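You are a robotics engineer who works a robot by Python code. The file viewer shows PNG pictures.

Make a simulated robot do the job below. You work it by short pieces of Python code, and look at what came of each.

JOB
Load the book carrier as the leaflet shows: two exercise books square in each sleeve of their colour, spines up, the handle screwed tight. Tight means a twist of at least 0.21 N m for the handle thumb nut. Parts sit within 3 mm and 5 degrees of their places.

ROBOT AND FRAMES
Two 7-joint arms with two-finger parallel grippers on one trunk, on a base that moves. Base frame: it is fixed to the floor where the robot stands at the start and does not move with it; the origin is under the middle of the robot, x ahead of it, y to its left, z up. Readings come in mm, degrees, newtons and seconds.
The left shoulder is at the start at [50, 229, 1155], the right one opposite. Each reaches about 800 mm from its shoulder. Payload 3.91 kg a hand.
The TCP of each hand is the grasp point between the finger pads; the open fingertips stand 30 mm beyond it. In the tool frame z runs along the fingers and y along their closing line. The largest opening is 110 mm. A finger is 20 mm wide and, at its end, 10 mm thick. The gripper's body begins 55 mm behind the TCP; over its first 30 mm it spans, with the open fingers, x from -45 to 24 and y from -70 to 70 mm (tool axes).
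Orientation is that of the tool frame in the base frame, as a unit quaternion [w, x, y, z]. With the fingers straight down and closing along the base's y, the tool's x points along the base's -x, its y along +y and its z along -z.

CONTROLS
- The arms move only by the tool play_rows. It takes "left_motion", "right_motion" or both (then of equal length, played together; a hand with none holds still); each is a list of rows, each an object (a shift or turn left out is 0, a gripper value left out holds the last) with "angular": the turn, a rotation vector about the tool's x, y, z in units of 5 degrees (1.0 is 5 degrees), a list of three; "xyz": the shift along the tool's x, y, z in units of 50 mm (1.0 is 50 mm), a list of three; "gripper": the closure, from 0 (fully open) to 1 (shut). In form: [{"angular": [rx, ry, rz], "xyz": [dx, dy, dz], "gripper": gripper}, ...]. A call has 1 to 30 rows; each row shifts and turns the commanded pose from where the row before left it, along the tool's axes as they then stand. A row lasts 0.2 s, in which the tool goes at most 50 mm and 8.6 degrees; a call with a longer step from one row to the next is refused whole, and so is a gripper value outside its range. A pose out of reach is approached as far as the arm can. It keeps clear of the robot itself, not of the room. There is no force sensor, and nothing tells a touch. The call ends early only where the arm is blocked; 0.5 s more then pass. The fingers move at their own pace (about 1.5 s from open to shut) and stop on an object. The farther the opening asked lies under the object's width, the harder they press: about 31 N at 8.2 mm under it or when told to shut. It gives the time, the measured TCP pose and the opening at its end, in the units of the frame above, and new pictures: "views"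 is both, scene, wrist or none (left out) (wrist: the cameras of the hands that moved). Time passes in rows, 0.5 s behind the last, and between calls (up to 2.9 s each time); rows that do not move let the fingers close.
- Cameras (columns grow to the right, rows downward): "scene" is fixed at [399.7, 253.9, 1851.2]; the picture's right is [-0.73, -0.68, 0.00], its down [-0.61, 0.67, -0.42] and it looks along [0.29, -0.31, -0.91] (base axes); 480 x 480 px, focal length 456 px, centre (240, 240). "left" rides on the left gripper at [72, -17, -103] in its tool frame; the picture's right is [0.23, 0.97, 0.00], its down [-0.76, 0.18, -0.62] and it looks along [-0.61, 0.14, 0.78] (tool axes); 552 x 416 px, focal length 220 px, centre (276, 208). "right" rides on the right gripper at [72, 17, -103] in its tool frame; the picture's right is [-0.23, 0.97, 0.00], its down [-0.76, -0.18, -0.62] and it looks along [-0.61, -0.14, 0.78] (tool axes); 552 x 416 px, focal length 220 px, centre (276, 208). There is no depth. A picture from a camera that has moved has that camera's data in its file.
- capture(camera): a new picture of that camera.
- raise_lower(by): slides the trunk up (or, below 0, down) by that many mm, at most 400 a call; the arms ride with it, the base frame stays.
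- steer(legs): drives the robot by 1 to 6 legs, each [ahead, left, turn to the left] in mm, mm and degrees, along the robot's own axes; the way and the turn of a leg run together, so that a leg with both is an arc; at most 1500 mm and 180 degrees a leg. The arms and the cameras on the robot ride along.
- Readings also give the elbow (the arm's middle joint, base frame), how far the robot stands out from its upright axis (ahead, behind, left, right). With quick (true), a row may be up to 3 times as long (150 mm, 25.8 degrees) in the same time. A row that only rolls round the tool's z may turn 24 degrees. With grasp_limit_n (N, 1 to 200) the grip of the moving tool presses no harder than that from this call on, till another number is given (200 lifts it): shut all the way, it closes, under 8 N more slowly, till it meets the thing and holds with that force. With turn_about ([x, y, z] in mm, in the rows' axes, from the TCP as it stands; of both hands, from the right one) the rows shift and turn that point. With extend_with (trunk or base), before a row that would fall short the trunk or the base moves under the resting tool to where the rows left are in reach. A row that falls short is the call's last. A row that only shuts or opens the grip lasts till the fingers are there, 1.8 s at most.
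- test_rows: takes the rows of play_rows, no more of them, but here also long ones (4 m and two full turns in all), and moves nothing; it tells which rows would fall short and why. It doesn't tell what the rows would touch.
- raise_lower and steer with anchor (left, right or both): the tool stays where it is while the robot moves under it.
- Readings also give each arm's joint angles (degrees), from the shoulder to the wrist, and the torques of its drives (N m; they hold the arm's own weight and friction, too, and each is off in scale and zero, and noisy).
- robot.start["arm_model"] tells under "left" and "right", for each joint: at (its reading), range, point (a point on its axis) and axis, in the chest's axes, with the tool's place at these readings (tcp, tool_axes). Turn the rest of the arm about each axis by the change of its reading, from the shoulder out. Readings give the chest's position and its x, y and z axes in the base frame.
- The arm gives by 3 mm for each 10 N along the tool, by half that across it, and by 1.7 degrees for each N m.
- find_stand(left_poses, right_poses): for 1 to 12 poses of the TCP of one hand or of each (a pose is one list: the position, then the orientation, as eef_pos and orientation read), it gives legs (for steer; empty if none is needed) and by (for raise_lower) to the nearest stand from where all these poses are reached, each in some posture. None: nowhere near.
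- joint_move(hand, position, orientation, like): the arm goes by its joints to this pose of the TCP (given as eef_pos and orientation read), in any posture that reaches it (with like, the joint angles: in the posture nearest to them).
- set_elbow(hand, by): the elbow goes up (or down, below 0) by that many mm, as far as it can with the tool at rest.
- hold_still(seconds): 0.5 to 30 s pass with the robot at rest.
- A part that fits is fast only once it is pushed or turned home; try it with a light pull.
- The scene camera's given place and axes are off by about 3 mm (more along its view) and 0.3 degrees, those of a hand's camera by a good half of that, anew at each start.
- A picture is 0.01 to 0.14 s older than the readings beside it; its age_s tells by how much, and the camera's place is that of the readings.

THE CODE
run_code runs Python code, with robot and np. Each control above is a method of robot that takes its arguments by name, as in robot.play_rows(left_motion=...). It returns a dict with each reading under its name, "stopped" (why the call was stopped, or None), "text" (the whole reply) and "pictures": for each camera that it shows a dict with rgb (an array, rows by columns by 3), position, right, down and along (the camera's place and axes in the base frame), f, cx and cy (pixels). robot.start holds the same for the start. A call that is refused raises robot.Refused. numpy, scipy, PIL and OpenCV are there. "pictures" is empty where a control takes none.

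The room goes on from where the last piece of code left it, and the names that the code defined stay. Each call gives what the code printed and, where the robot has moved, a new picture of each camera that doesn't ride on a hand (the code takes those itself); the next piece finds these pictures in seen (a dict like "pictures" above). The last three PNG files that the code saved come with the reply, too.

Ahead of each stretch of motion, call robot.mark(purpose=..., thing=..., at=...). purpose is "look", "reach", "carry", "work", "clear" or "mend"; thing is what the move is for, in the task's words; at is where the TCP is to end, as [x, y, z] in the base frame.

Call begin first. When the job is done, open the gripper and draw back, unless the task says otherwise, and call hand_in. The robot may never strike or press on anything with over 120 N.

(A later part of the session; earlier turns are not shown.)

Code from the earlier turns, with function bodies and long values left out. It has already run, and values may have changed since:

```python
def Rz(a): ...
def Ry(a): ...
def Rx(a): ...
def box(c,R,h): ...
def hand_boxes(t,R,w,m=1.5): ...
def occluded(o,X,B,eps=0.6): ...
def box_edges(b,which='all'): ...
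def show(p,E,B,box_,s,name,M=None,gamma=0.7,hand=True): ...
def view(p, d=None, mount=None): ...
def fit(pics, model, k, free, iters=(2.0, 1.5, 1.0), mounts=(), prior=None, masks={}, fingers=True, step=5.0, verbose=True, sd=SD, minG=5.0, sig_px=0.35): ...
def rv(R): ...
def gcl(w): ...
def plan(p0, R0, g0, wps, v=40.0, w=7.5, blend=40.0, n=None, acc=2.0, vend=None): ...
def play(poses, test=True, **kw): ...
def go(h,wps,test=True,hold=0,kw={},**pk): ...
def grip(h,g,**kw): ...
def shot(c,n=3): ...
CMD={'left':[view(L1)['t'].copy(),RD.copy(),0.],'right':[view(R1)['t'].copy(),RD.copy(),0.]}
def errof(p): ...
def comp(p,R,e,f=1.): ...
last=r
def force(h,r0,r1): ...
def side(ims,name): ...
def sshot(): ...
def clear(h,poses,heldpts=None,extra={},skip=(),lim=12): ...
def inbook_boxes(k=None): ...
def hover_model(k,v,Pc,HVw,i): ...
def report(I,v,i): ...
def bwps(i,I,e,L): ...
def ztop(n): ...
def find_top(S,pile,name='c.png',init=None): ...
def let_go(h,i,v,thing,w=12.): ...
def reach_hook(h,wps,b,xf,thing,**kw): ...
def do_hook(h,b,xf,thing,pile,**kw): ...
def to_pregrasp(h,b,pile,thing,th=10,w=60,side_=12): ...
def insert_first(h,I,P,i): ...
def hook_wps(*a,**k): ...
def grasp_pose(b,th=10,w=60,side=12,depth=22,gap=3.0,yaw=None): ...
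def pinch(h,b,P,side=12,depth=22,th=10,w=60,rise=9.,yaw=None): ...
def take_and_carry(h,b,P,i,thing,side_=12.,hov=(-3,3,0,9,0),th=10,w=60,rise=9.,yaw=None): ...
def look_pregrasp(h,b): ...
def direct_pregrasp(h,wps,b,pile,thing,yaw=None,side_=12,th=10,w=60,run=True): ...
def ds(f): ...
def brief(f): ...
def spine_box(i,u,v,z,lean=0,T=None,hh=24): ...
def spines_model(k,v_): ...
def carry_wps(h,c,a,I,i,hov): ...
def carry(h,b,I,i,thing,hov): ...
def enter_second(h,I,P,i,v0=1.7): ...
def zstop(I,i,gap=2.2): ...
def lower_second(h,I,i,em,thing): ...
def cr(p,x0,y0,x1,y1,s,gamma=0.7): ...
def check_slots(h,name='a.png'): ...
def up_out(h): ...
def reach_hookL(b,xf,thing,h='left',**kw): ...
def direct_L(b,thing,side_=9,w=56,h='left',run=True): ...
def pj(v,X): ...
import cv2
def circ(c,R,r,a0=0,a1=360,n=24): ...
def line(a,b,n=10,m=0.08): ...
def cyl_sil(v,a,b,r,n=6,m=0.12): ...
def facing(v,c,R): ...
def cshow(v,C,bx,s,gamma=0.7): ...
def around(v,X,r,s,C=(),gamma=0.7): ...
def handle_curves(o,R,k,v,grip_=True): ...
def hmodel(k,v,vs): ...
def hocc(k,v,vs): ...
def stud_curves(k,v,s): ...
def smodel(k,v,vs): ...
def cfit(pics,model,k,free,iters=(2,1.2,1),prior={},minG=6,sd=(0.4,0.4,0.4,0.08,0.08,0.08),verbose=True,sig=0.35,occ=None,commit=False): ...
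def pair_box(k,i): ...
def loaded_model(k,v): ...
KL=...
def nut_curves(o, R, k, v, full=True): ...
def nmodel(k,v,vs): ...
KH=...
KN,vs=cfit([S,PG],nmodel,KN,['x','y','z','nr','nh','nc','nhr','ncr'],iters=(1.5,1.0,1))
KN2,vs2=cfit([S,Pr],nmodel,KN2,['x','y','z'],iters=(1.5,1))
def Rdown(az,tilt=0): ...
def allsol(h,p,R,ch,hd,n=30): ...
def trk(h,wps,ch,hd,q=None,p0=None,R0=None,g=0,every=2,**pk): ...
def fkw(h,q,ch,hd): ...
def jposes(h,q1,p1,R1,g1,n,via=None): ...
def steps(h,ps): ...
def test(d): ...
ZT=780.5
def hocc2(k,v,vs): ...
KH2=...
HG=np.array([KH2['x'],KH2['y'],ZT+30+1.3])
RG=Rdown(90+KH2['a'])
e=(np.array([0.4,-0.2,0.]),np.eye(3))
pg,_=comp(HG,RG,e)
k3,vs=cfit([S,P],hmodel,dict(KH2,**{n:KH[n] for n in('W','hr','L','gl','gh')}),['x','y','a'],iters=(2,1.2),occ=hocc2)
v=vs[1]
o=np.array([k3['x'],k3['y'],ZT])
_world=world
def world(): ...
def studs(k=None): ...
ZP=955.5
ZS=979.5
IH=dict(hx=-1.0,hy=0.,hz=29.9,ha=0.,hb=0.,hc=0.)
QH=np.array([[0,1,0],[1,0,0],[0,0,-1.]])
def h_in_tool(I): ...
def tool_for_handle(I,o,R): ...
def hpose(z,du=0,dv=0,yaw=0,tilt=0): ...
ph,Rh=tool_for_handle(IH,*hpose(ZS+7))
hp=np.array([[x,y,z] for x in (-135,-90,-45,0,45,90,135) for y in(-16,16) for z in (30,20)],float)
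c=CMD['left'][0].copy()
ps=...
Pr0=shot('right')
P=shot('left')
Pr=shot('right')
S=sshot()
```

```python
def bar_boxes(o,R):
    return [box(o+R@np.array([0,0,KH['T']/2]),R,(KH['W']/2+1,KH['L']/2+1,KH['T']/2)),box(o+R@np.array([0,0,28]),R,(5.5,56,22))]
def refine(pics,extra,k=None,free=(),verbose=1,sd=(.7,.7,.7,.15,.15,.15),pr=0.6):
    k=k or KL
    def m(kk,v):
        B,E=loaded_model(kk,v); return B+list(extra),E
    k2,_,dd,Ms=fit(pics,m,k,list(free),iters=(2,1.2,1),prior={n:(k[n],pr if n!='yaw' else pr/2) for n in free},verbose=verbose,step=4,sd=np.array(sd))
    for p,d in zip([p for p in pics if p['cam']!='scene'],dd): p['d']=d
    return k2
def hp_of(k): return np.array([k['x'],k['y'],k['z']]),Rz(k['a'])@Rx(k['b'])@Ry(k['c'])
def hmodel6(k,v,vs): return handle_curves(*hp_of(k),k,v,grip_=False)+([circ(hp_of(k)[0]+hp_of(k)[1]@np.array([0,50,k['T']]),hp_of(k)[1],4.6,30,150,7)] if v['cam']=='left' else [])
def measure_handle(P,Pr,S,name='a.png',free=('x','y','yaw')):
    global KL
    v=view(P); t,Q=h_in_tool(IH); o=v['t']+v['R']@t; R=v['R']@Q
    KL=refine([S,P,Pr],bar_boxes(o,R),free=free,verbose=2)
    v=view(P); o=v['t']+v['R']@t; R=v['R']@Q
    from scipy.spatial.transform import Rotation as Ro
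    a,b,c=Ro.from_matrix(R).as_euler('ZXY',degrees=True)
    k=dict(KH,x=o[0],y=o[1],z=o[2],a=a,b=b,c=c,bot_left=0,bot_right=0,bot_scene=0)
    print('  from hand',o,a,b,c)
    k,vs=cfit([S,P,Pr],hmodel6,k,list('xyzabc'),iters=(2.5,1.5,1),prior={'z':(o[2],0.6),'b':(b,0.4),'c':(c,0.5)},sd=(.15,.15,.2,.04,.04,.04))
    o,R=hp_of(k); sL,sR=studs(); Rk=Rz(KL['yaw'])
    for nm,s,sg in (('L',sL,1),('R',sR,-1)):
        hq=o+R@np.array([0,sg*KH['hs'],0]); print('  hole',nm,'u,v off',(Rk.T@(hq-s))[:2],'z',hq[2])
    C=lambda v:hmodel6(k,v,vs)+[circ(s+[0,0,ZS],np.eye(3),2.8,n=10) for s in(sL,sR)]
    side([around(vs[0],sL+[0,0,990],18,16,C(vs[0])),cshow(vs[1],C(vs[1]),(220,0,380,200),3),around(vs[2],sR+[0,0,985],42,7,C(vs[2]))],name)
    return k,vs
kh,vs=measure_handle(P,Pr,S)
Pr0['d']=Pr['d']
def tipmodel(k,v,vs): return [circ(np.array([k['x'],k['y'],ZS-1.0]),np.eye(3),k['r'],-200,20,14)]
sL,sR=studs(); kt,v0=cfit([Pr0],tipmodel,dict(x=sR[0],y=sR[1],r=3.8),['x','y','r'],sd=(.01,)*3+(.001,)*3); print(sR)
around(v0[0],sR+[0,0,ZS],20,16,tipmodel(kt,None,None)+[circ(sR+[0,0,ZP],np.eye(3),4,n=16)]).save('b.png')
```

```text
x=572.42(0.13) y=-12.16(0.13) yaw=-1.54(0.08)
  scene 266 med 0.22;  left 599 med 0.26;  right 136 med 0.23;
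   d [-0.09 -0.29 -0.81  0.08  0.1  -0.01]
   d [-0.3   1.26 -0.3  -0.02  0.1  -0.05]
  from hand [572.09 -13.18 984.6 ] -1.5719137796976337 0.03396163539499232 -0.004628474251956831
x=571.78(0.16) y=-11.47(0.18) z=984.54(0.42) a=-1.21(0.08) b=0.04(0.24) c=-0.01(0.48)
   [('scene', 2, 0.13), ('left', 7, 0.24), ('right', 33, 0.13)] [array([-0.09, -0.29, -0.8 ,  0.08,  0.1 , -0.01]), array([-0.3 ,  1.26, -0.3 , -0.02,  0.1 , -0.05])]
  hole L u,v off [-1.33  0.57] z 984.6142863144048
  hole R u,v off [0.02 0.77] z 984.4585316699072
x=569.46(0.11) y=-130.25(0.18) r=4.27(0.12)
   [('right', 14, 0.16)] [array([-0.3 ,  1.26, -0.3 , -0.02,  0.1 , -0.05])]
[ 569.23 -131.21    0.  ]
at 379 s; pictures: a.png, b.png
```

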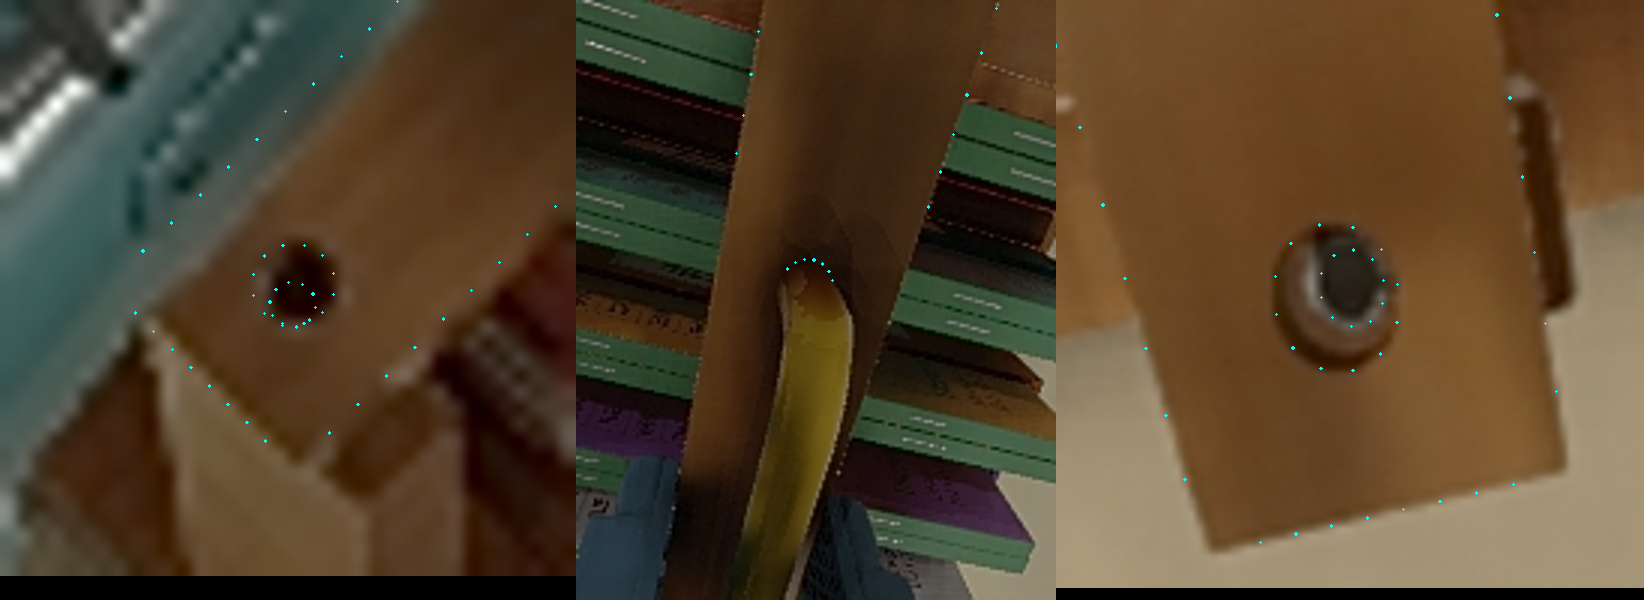

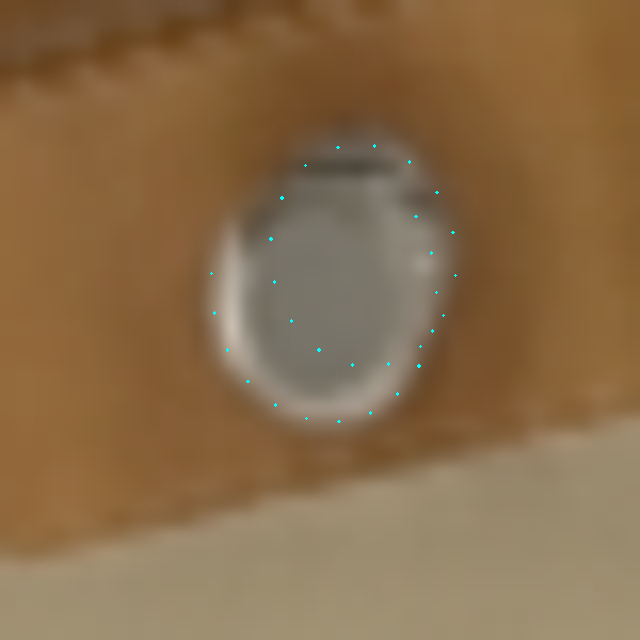

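```python
def hmodel6(k,v,vs):
    o,R=hp_of(k); L,W,T=k['L']/2,k['W']/2,k['T']; P_=lambda *a:o+R@np.array(a,float)
    if v['cam']=='left':
        return [line(P_(s*W,a,T),P_(s*W,a+22,T),8,0.05) for s in(-1,1) for a in (16,38,60)]
    if v['cam']=='right':
        return [line(P_(s*W,a,T),P_(s*W,a+21,T),8,0.05) for s in(-1,1) for a in (-134,-113)]+[line(P_(-W,-L,T),P_(W,-L,T),8,0.1),circ(P_(0,-k['hs'],T),R,k['hr'],n=16)]
    return [circ(P_(0,k['hs'],T),R,k['hr'],n=12),line(P_(-W,70,T),P_(-W,L,T),8)][:1]
S['nomask']=True
def fit_h(P,Pr,S,k,name='a.png'):
    k,vs=cfit([S,P,Pr],hmodel6,k,list('xyzabc')+['W'],iters=(1.5,1,1),prior={'z':(k['z'],0.6),'b':(0,0.4),'c':(0,0.5),'W':(31.7,0.3)},sd=(.15,.15,.2,.04,.04,.04))
    o,R=hp_of(k); sL,sR=studs(); Rk=Rz(KL['yaw']); offs=[]
    for nm,s,sg in (('L',sL,1),('R',sR,-1)):
        hq=o+R@np.array([0,sg*KH['hs'],0]); offs.append((Rk.T@(hq-s))[:2]); print('  hole',nm,'u,v off',offs[-1],'z',hq[2])
    C=lambda v:hmodel6(k,v,vs)+[circ(s+[0,0,ZS],np.eye(3),2.8,n=10) for s in(sL,sR)]
    side([around(vs[0],sL+[0,0,990],18,16,C(vs[0])),cshow(vs[1],C(vs[1]),(220,0,380,200),3),around(vs[2],sR+[0,0,985],42,7,C(vs[2]))],name)
    return k,vs,offs
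kh,vs,offs=fit_h(P,Pr,S,dict(kh,a=-1.55,x=572.1))
def tipmodel(k,v,vs): return [circ(np.array([k['x'],k['y'],ZS]),np.eye(3),k['r'],-230,20,14)]
kt,v0=cfit([Pr0],tipmodel,dict(x=569.4,y=-130.3,r=3.0),['x','y','r'],iters=(1,0.7),sd=(.01,)*3+(.001,)*3); print(studs())
around(v0[0],sR+[0,0,ZS],20,16,tipmodel(kt,None,None)).save('b.png')
print('hole R in world',hp_of(kh)[0]+hp_of(kh)[1]@np.array([0,-119,0]))
```

```text
x=571.82(0.14) y=-11.53(0.17) z=984.60(0.47) a=-1.17(0.06) b=0.04(0.17) c=0.01(0.47) W=31.68(0.12)
   [('scene', 12, 0.06), ('left', 44, 0.24), ('right', 51, 0.13)] [array([-0.08, -0.29, -0.79,  0.09,  0.1 , -0.01]), array([-0.28,  1.21, -0.31, -0.02,  0.1 , -0.06])]
  hole L u,v off [-1.37  0.5 ] z 984.6942256430228
  hole R u,v off [0.14 0.71] z 984.507555104832
x=569.23(0.16) y=-130.60(0.18) r=2.89(0.15)
   [('right', 14, 0.09)] [array([-0.3 ,  1.26, -0.3 , -0.02,  0.1 , -0.05])]
(array([575.61, 106.9 ,   0.  ]), array([ 569.23, -131.21,    0.  ]))
hole R in world [ 569.38 -130.51  984.51]
at 379 s; pictures: a.png, b.png
```

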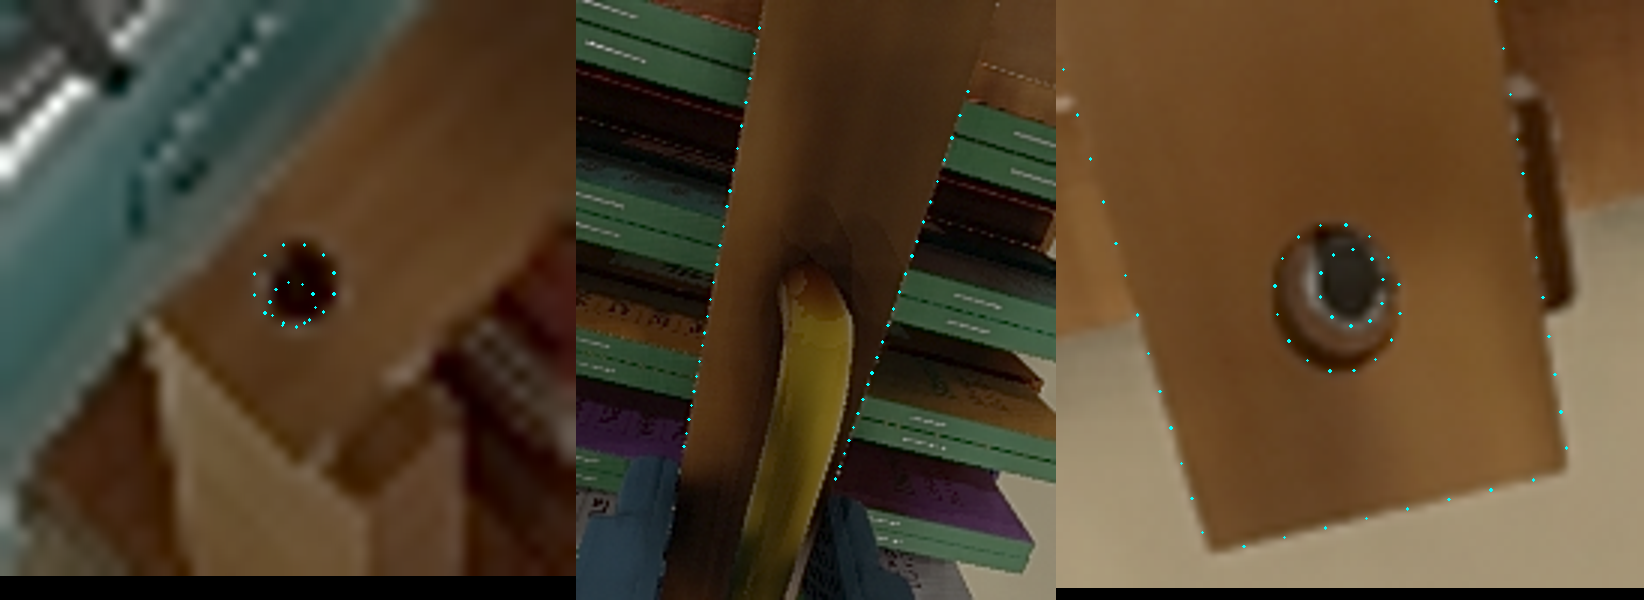

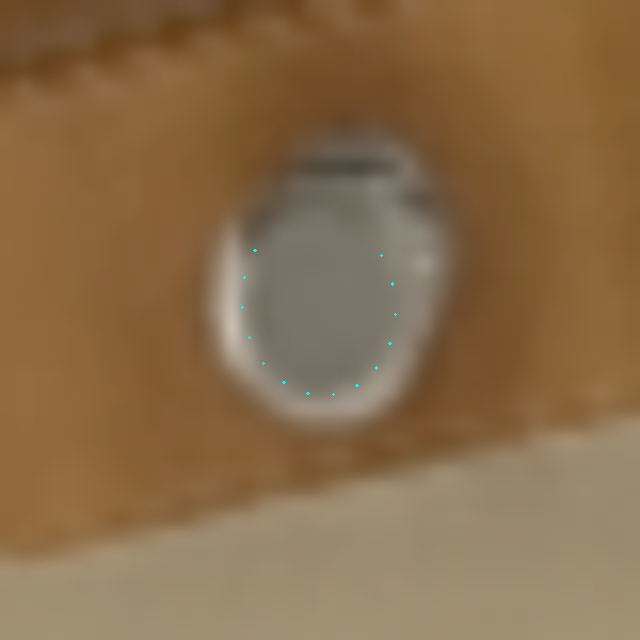

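```python
c,Rc,_=CMD['left']; c=c.copy(); Rn=Rz(-0.25)@Rc; r0=last
go('left',[(c+[0.55,0,-3],Rn,None,1),(c+[0.55,0,-11.5],Rn,None)],v=3.5,w=1)
print(force('left',r0,last))
P=shot('left'); Pr=shot('right'); S=sshot()
kh,vs=measure_handle(P,Pr,S,free=())
```

```text
left t=380.1 pos [ 573.2  -11.9 1001.9] err [ 0.17 -0.86 -3.  ] rot [-0.08 -0.08 -0.14] w 31.4 q [90, -1, -83, 99, 90, -97, -3] elb [549, 288, 1156] ch 1158.6
[0.04 0.42 1.96]

  scene 269 med 0.21;  left 588 med 0.32;  right 148 med 0.27;
   d [ 0.61  0.17  0.5   0.13  0.15 -0.02]
   d [-0.46  1.15 -0.28 -0.04  0.19 -0.06]
  from hand [573.1  -12.83 972.99] -2.109689293391023 0.037879932594923435 0.01954779677659285
x=572.73(0.15) y=-13.58(0.24) z=973.17(0.27) a=-1.69(0.07) b=-0.03(0.19) c=0.06(0.49)
   [('scene', 0, None), ('left', 46, 0.24), ('right', 28, 0.18)] [array([ 0.61,  0.17,  0.5 ,  0.13,  0.15, -0.02]), array([-0.45,  1.15, -0.3 , -0.04,  0.19, -0.06])]
  hole L u,v off [ 0.67 -1.51] z 973.1031059870271
  hole R u,v off [ 0.02 -1.31] z 973.2367300250922
at 380 s; pictures: scene, a.png
```

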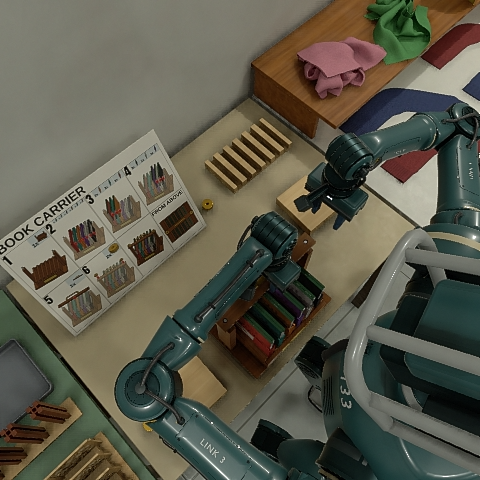

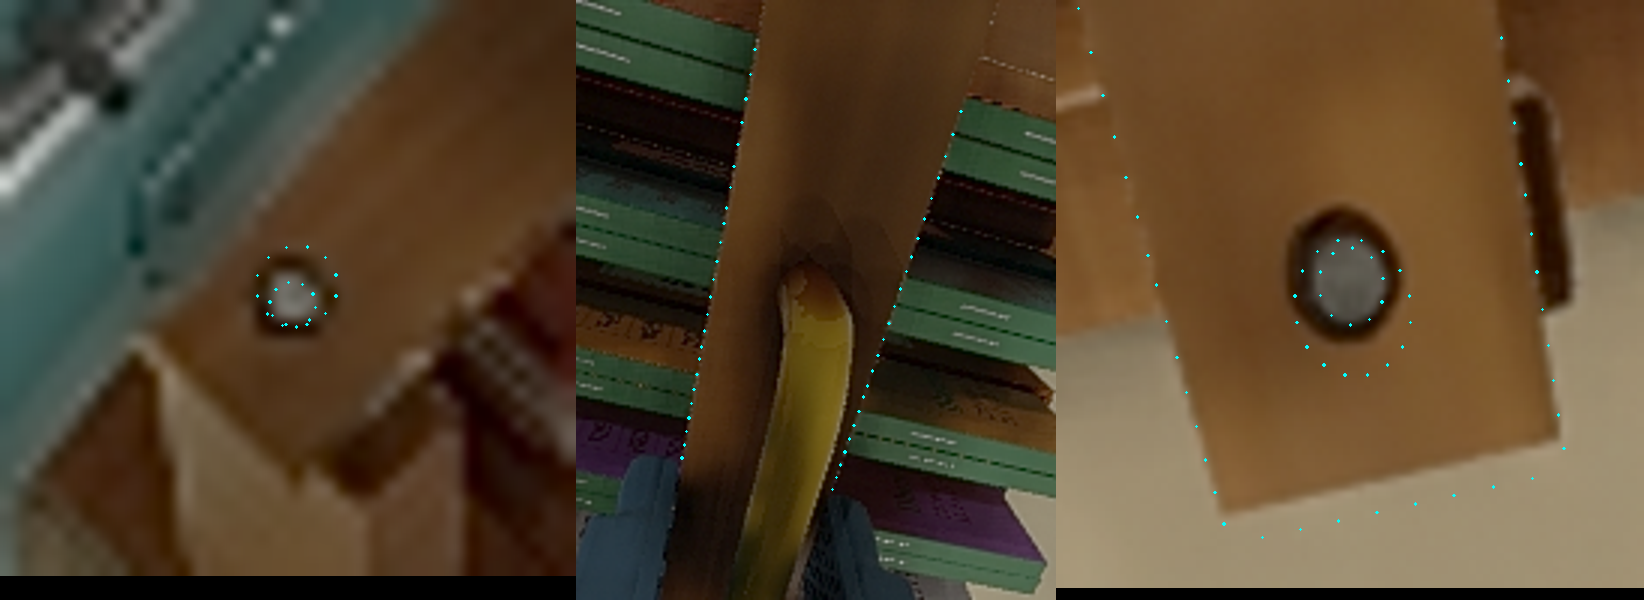

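```python
c,Rc,_=CMD['left']; c=c.copy(); r0=last
go('left',[(c+[0,0,-20],Rc,None)],v=6,w=1,vend=2)
print(force('left',r0,last))
P=shot('left'); Pr=shot('right'); S=sshot()
IH['hx']=0.7
kh,vs=measure_handle(P,Pr,S,free=())
```

```text
left t=381.4 pos [573.3 -11.  986.7] err [0.27 0.04 1.8 ] rot [-0.08 -0.08 -0.14] w 31.4 q [88, -1, -85, 99, 89, -95, -3] elb [547, 285, 1148] ch 1158.9
[-0.05  1.05  8.99]

  scene 262 med 0.22;  left 548 med 0.33;  right 150 med 0.24;
   d [ 0.32 -0.34  0.42  0.17  0.1  -0.09]
   d [-0.48  1.16 -0.18 -0.04  0.16 -0.07]
  from hand [572.67 -10.67 957.16] -2.0728903234675906 -0.005540853976448658 9.86174199503585e-05
x=572.32(0.14) y=-10.72(0.18) z=957.53(0.27) a=-1.70(0.06) b=0.21(0.19) c=-0.09(0.48)
   [('scene', 0, None), ('left', 47, 0.13), ('right', 51, 0.15)] [array([ 0.26, -0.34,  0.36,  0.17,  0.1 , -0.1 ]), array([-0.41,  1.16, -0.16, -0.04,  0.16, -0.07])]
  hole L u,v off [0.21 1.33] z 957.9698754155636
  hole R u,v off [-0.48  1.53] z 957.099229834045
at 381 s; pictures: scene, a.png
```

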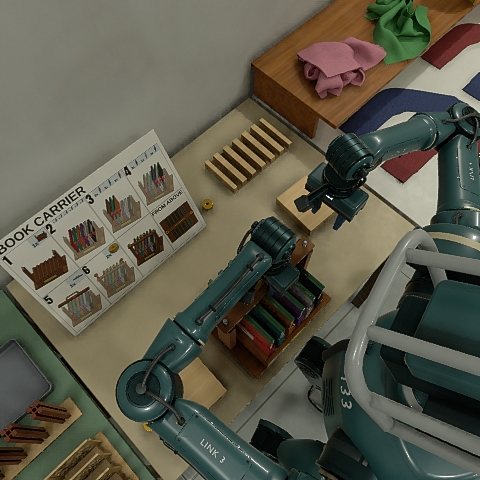

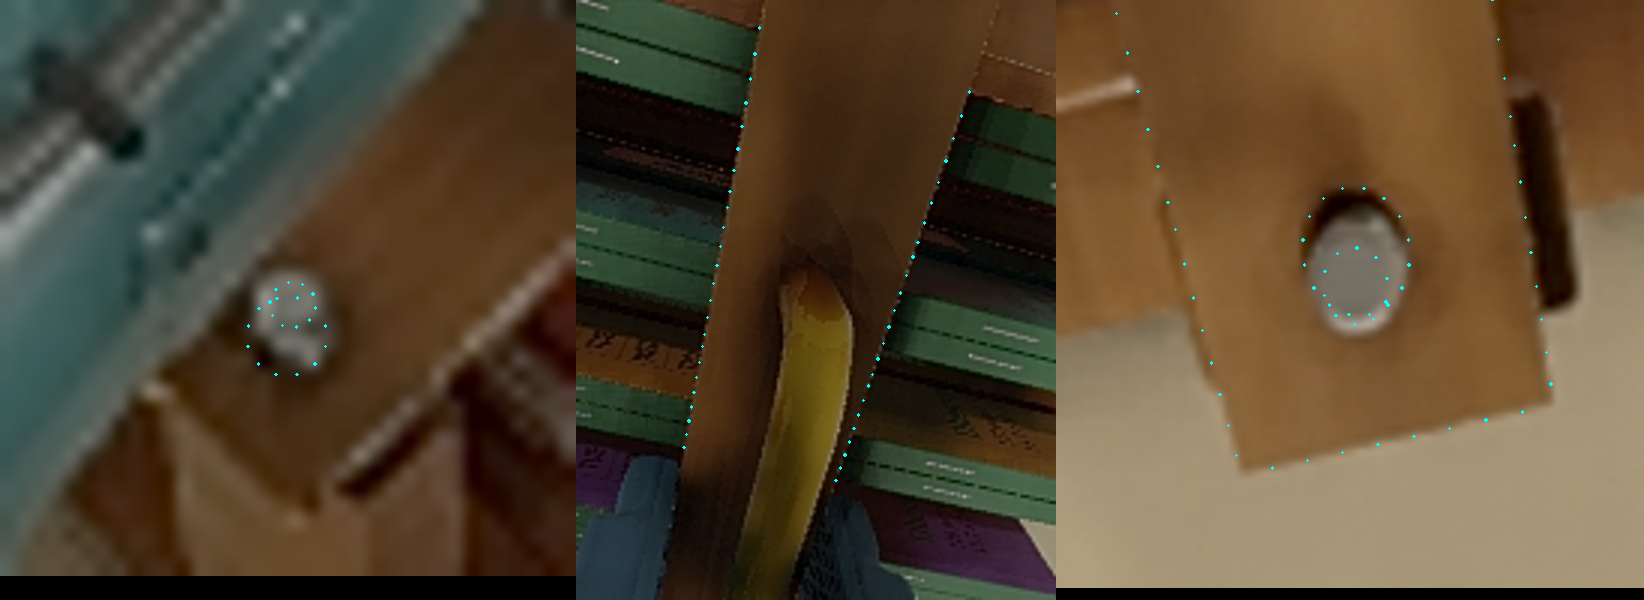

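```python
ZB=957.2
_world2=world
def world():
    W=_world2(); o,R=hpose(ZB,0,0.9)
    W['bar']=box(o+[0,0,4.75],R,(16,135,4.75)); W['hgrip']=box(o+[0,0,29],R,(4.6,54.6,19.6))
    W.pop('nutL',None)
    return W
NL=np.array([KN['x'],KN['y'],ZT]); NR=np.array([KN2['x'],KN2['y'],ZT])
c,Rc,_=CMD['left']; c=c.copy()
robot.mark(purpose='clear',thing='handle',at=(c+[0,0,60]).tolist())
grip('left',gcl(46))
RgL=Rdown(180); pgL=NL+[0,0,33.5]
ps=plan(*CMD['left'],[(c+[0,0,72],Rc,None,16),((577,150,1050),Rdown(125),None,50),((577,335,985),RgL,None,70),(pgL+[0,0,24],RgL,None)],v=38,w=8,vend=4)
print(len(ps),clear('left',ps,lim=25))
robot.mark(purpose='reach',thing='left thumb nut',at=pgL.tolist())
play({'left':ps})
P=shot('left'); S=sshot(); Pr=shot('right')
side([cr(P,130,0,420,260,3),cr(S,195,235,330,370,6)],'a.png')
```

```text
left t=382.2 pos [572.8 -11.1 983.3] err [-0.23 -0.06 -1.6 ] rot [-0.08 -0.08 -0.14] w 46.5 q [88, -1, -85, 99, 88, -95, -3] elb [549, 289, 1145] ch 1158.6
close: {('fing', 'bk3'): (11.5, 0), ('fing', 'bk4'): (11.5, 0), ('fing', 'bar'): (6.4, 0), ('fing', 'hgrip'): (17.8, 1), ('fing', 'riserL'): (22.3, 18)} rows 20
20 {('fing', 'bk3'): (11.5, 0), ('fing', 'bk4'): (11.5, 0), ('fing', 'bar'): (6.4, 0), ('fing', 'hgrip'): (17.8, 1), ('fing', 'riserL'): (22.3, 18)}
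left t=386.5 pos [575.7 350.1 837.4] err [ 0.81  0.72 -0.6 ] rot [ 0.11 -0.11 -0.23] w 46.5 q [72, 60, -92, 113, 74, -77, 44] elb [354, 541, 1100] ch 1156.2
at 387 s; pictures: scene, a.png
```

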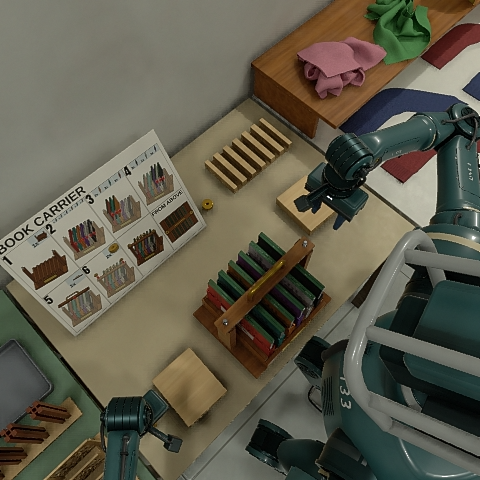

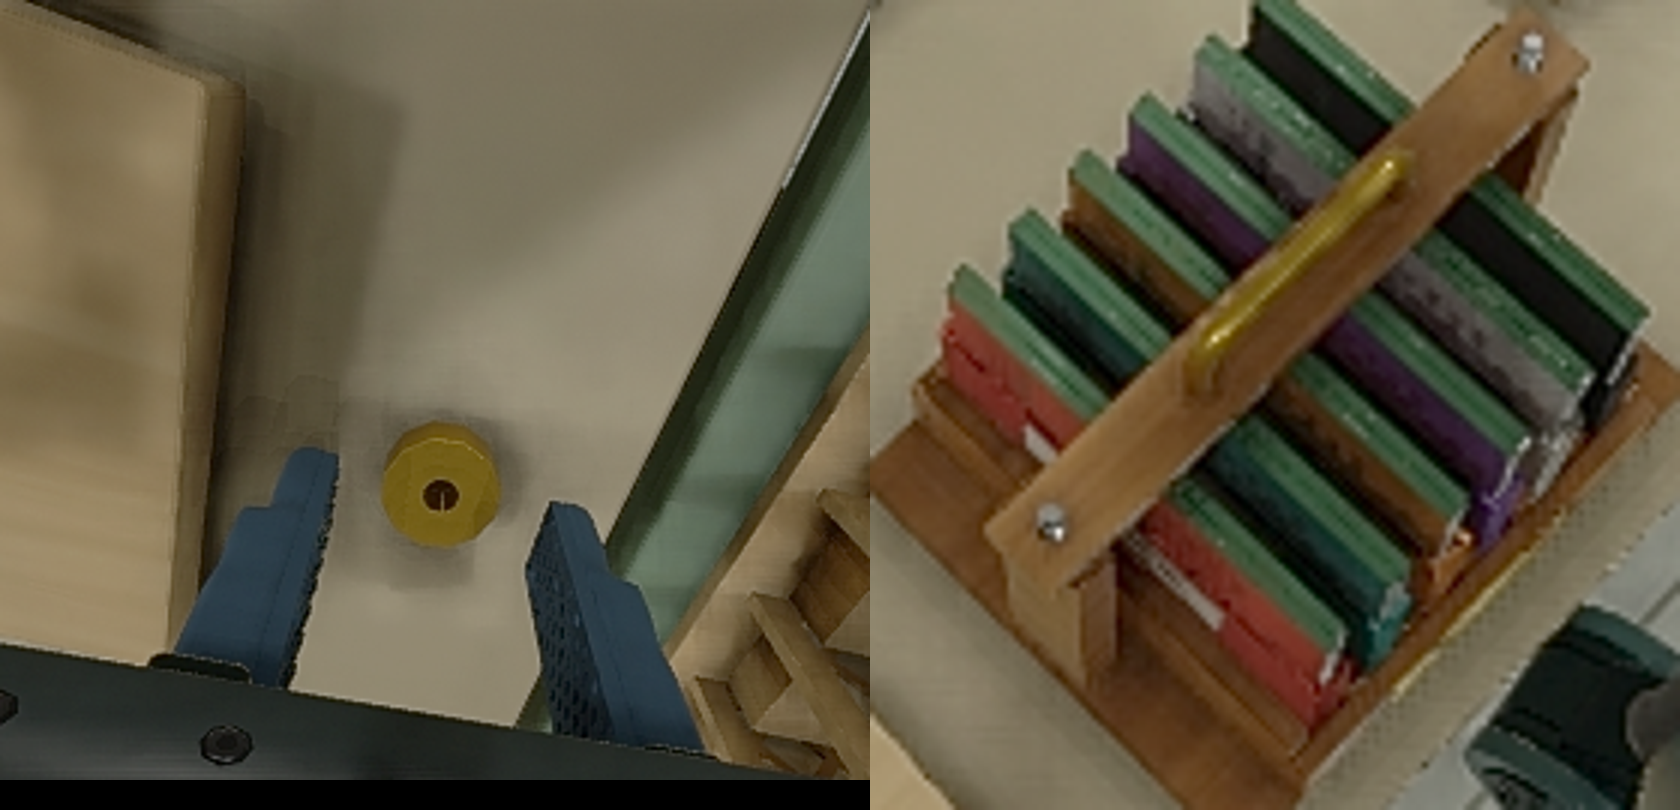

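```python
k=dict(KN,z=ZT,side_left=1,sil_left=0,hole_left=1,col_left=0,nhr=4.3)
k,vs=cfit([P],nmodel,k,['x','y','nr','nhr'],iters=(2.5,1.5,1),minG=3,sd=(.01,)*3+(.001,)*3)
v=vs[0]; print('nut in tool',v['R'].T@(np.array([k['x'],k['y'],ZT])-v['t']),errof(P)[0])
side([around(v,[k['x'],k['y'],791],30,14,nmodel(k,v,vs)),around(v,[k['x'],k['y'],791],30,14,(),0.5)],'a.png')
kb,vs=cfit([S,Pr],hmodel,dict(KH,x=572.3,y=-11,z=ZB,a=-1.6,bot_right=0,hr=5.0),['x','y','a'],iters=(2,1.2))
```

```text
x=575.96(0.10) y=350.04(0.09) nr=14.56(0.10) nhr=4.26(0.10)
   [('left', 50, 0.13)] [array([-0., -0.,  0., -0.,  0.,  0.])]
nut in tool [-0.48  0.91 56.59] [ 0.5  -0.38 -0.91]
x=572.12(0.12) y=-11.38(0.23) a=-1.53(0.08)
   [('scene', 145, 0.41), ('right', 37, 0.2)] [array([-0.25,  0.49,  0.12,  0.03,  0.01, -0.  ])]
at 387 s; pictures: a.png
```

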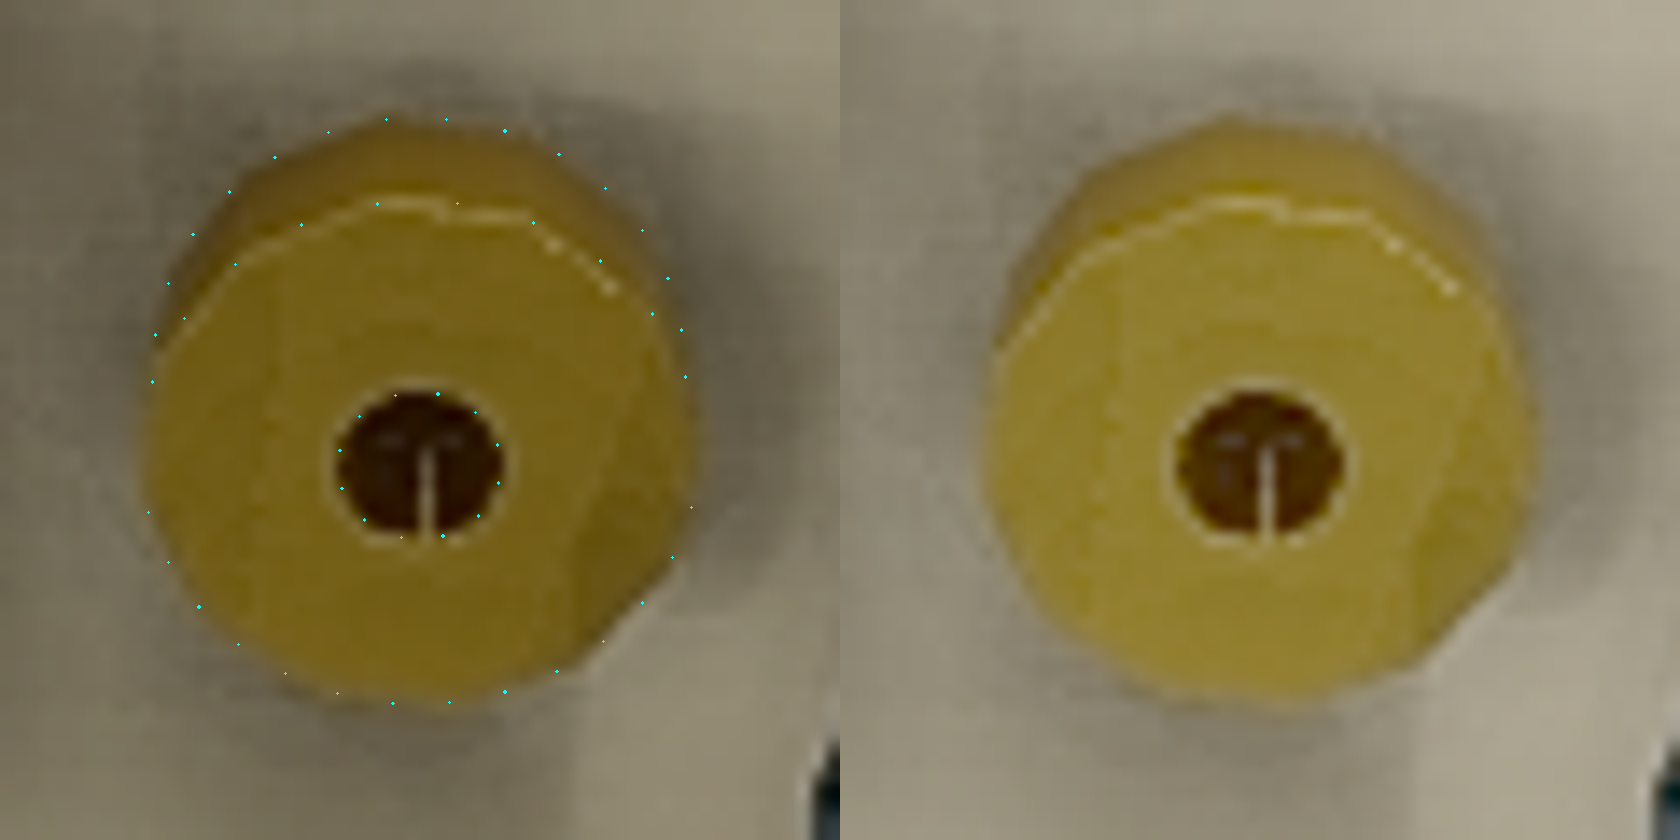

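```python
def poly_edges(c,R,r,ph,f,lo,hi,n=4):
    # r: across flats/2; ph: azimuth of one flat's normal; flats whose normal lies lo..hi from f
    C=[]; hw=r*np.tan(np.pi/12); j0=int(np.ceil((f+lo-ph)/30)); 
    for j in range(j0,j0+int((hi-lo)/30)):
        a=np.radians(ph+30*j); nn=R@np.array([np.cos(a),np.sin(a),0]); t=R@np.array([-np.sin(a),np.cos(a),0])
        C.append(line(c+nn*r-t*hw,c+nn*r+t*hw,n,0.12))
    return C
def nut12(o,R,k,v,f):
    az=R[:,2]; top=o+az*k['nh']; lo=o+az*k['nc']; ph0=k['ph0']
    # fixed facet lists (from ph0), moved by the fitted phase
    d=k['ph']-ph0; Rp=R@Rz(d)
    return poly_edges(top,Rp,k['nr'],ph0,f,90,270)+poly_edges(lo,Rp,k['nr'],ph0,f,-75,75)+[circ(top,R,k['nhr'],n=14)]
def fit_nut(P,o,free=('x','y'),R=np.eye(3),name='a.png',iters=(1.5,1,1),verbose=True,phs=(0,7.5,15,22.5),prior={}):
    v=view(P); f=facing(v,o,R); best=None
    def m(k,v,vs): return nut12(np.array([k['x'],k['y'],k['z']]),R,k,v,f)
    for ph in phs:
        k=dict(KN12,x=o[0],y=o[1],z=o[2],ph=ph,ph0=ph)
        k,vs=cfit([P],m,k,list(free)+['ph'],iters=iters,minG=2.5,sd=(.01,)*3+(.001,)*3,verbose=False,prior=prior)
        # score: image gradient across the modelled edges
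        im=P['rgb'].astype(np.float32); sc=0
        for X,T in m(k,vs[0],vs)[:-1]:
            ok=~occluded(vs[0]['position'],X,hand_boxes(v['t'],v['R'],v['w']))
            q=pj(vs[0],X); t=pj(vs[0],X+T*.2)-q; t/=np.linalg.norm(t,axis=1)[:,None]; n=np.stack([-t[:,1],t[:,0]],1)
            g=[cv2.remap(im,(q[:,0]+s*n[:,0]-.5).astype(np.float32)[None],(q[:,1]+s*n[:,1]-.5).astype(np.float32)[None],cv2.INTER_CUBIC)[0] for s in(-.35,.35)]
            sc+=(np.linalg.norm(g[0]-g[1],axis=1)*ok).sum()
        if verbose>1: print(ph,round(k['ph'],1),round(sc))
        if best is None or sc>best[0]: best=(sc,k,vs)
    sc,k,vs=best; o=np.array([k['x'],k['y'],k['z']])
    if verbose: print('  nut',o,'ph %.1f'%(k['ph']%30),'in tool',v['R'].T@(o-v['t']),{n:round(k[n],2) for n in free if n not in 'xyz'})
    im=around(vs[0],o+R[:,2]*11,32,9,m(k,vs[0],vs),0.55)
    if name: im.save(name)
    return o,k['ph']%30,im
KN12=dict(nr=14.35,nh=15.8,nc=5.2,nhr=4.26)
o,phn,im=fit_nut(P,np.array([575.96,350.04,ZT]),('x','y','nr'),verbose=2)
```

```text
0 4.3 923
7.5 4.3 922
15 5.1 920
22.5 32.6 954
  nut [575.99 350.05 780.5 ] ph 2.6 in tool [-0.51  0.92 56.59] {'nr': np.float64(14.42)}
at 387 s; pictures: a.png
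```

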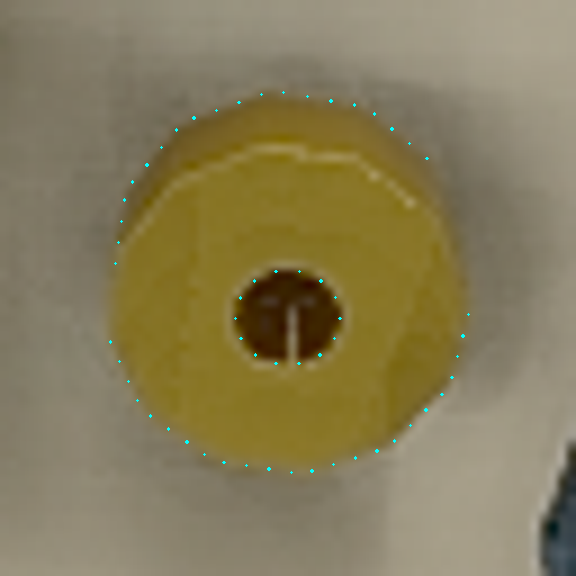

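```python
KN12['nr']=14.42
e=errof(P); RgL=Rdown(183.5); pg=o+[0,0,33.4]
pgc,_=comp(pg,RgL,(e[0]*0.7,np.eye(3)))
go('left',[(pgc,RgL,gcl(40))],v=10,w=2,vend=2)
P=shot('left'); o1,ph1,im1=fit_nut(P,o,name=None)
v=view(P); t=v['R'].T@(o1-v['t'])
assert abs(t[0])<2.5 and abs(t[1])<3 and 31<t[2]<36
grip('left',1.0)
P=shot('left'); o2,ph2,im2=fit_nut(P,o1,name=None); side([im1,im2],'a.png')
```

```text
left t=387.8 pos [576.5 349.6 814.5] err [ 0.86 -0.72 -0.04] rot [ 0.23  0.01 -0.18] w 40.7 q [69, 58, -93, 110, 72, -75, 48] elb [358, 534, 1089] ch 1156.2
  nut [575.69 349.98 780.5 ] ph 5.5 in tool [ 1.13  0.   33.81] {}
left t=388.5 pos [576.5 349.6 814.2] err [ 0.86 -0.72 -0.34] rot [ 0.23  0.01 -0.18] w 26.9 q [69, 58, -93, 110, 72, -74, 48] elb [358, 534, 1089] ch 1156.2
  nut [575.83 349.89 780.5 ] ph 11.9 in tool [ 1.04 -0.09 33.56] {}
at 389 s; pictures: scene, a.png
```

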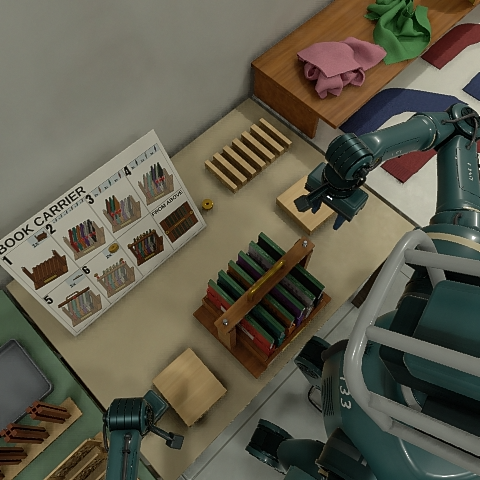

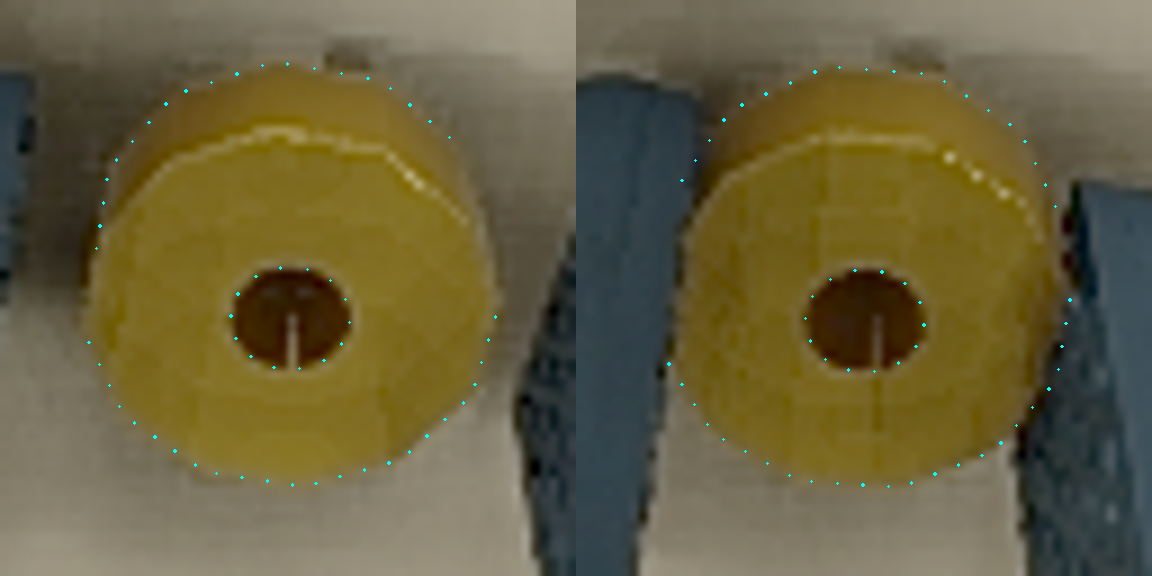

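```python
tN=np.array([1.05,0.,33.6])
sL,sR=studs(); sL=sL+[0.2,-0.1,0]
def nutpose(s,z,az,t): R=Rdown(az); return np.array([s[0],s[1],z])-R@t,R
c,Rc,_=CMD['left']; c=c.copy()
ph,Rh=nutpose(sL,ZS+4.5,250,tN)
ps=plan(*CMD['left'],[(c+[0,-6,150],Rdown(195),None,80),((576,190,1055),Rdown(232),None,50),(ph+[0,4,30],Rh,None,18),(ph,Rh,None)],v=38,w=8,vend=3)
npts=np.array([[x,y,z] for x in(-14,0,14) for y in(-14,14) for z in(18,33.6)],float)
print(len(ps),clear('left',ps,npts,lim=20))
robot.mark(purpose='carry',thing='left thumb nut',at=nutpose(sL,ZS-2,250,tN)[0].tolist())
play({'left':ps})
print(last["left joints allow a turn about the tool's z of"])
P=shot('left'); S=sshot(); Pr=shot('right')
cr(P,0,0,552,300,3).save('a.png')
```

```text
close: {('fing', 'table'): (8.7, 0), ('held', 'table'): (5.1, 0), ('fing', 'studpostL'): (7.6, 13), ('held', 'studpostL'): (9.7, 13), ('held', 'bar'): (17.3, 13)} rows 14
14 {('fing', 'table'): (8.7, 0), ('held', 'table'): (5.1, 0), ('fing', 'studpostL'): (7.6, 13), ('held', 'studpostL'): (9.7, 13), ('held', 'bar'): (17.3, 13)}
left t=391.7 pos [ 577.3  107.9 1016.2] err [ 1.13  0.11 -1.4 ] rot [ 0.33 -0.47 -0.27] w 26.9 q [94, 21, -85, 113, 96, -95, 152] elb [516, 402, 1179] ch 1156.2
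[320.0, -20.0]
at 392 s; pictures: scene, a.png
```

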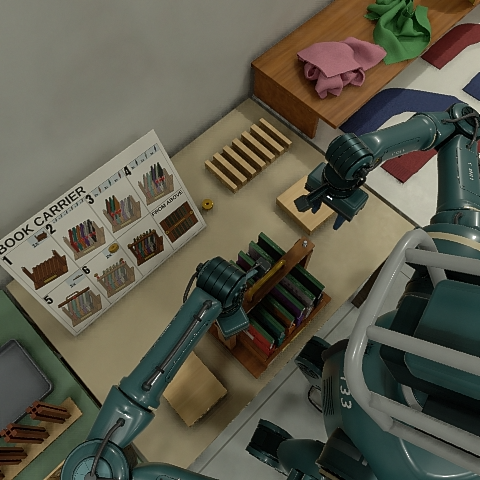

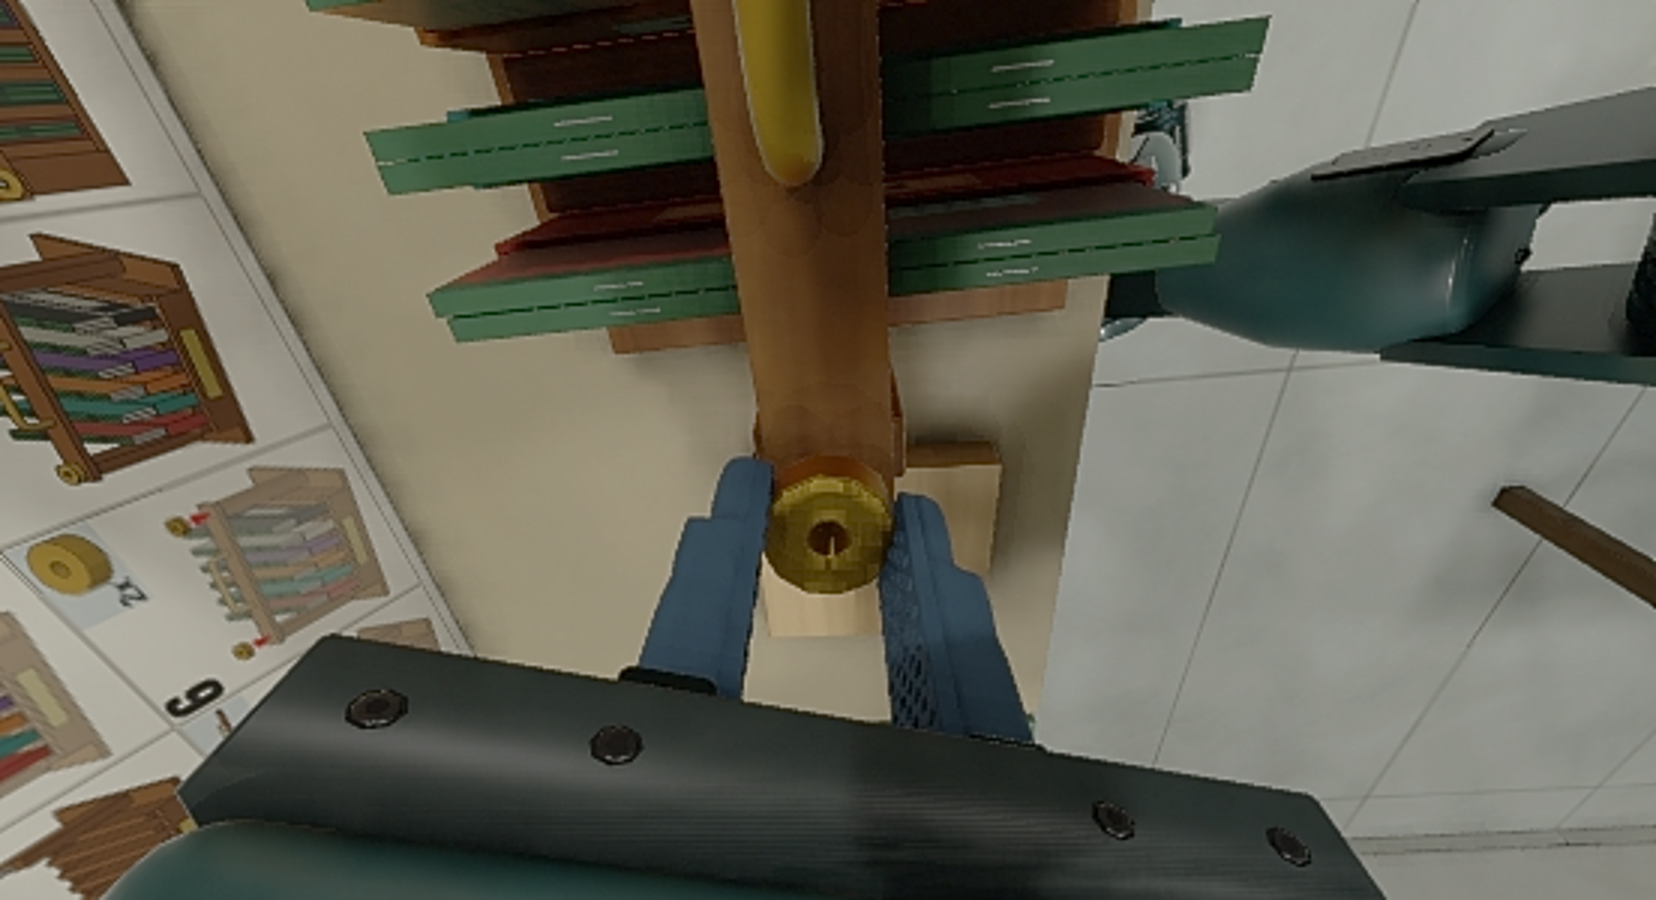

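```python
KBAR=dict(bx=572.2,by=-11.3,ba=-1.57,bz=ZB)
def full_model(k,v):
    B,E=loaded_model(k,v); o=np.array([k['bx'],k['by'],k['bz']]); R=Rz(k['ba'])
    b=box(o+[0,0,KH['T']/2],R,(KH['W']/2,KH['L']/2,KH['T']/2)); g=box(o+[0,0,29.5],R,(5.2,55.5,20))
    B=B+[b,g]+[box(s+[0,0,982],np.eye(3),(15,15,15)) for s in NUTS]
    return B,E+box_edges(b,'top')
NUTS=[]
KF=dict(KL,**KBAR)
def refine2(pics,free=(),verbose=2,sd=(.8,.8,.8,.2,.2,.2),pr=0.5,iters=(2.2,1.2,1)):
    global KF
    k2,_,dd,Ms=fit(pics,full_model,KF,list(free),iters=iters,prior={n:(KF[n],pr if n not in('yaw','ba') else pr/3) for n in free},verbose=verbose,step=4,sd=np.array(sd))
    for p,d in zip([p for p in pics if p['cam']!='scene'],dd): p['d']=d
    KF=k2; return k2
NUTS=[sL]
refine2([S,P,Pr],('x','y','yaw','bx','by','ba','bz'))
v=view(P); print(errof(P)[0],np.degrees(rv(errof(P)[1])))
o=v['t']+v['R']@tN; o3,ph3,im=fit_nut(P,o,name=None); print('stud',studs(KF)[0],'nut off',(o3-studs(KF)[0])[:2],o3[2]-ZS)
B,E=full_model(KF,v); side([show(v,E,B,(110,0,420,220),4,None),im],'a.png')
```

```text
x=572.51(0.11) y=-12.16(0.11) yaw=-1.56(0.06) bx=571.91(0.34) by=-10.81(0.19) ba=-1.62(0.15) bz=957.08(0.48)
  scene 323 med 0.18;  left 456 med 0.3;  right 165 med 0.26;
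   d [-0.59 -0.1   0.49 -0.21 -0.03 -0.01]
   d [-0.19  0.97 -0.25  0.02  0.24 -0.09]
[ 0.05 -0.3  -0.74] [ 0.07 -0.34 -0.34]
  nut [575.96 106.57 983.26] ph 18.7 in tool [ 1.06  0.1  33.6 ] {}
stud [575.75 106.9    0.  ] nut off [ 0.21 -0.33] 3.7572028363523486
at 392 s; pictures: a.png
```

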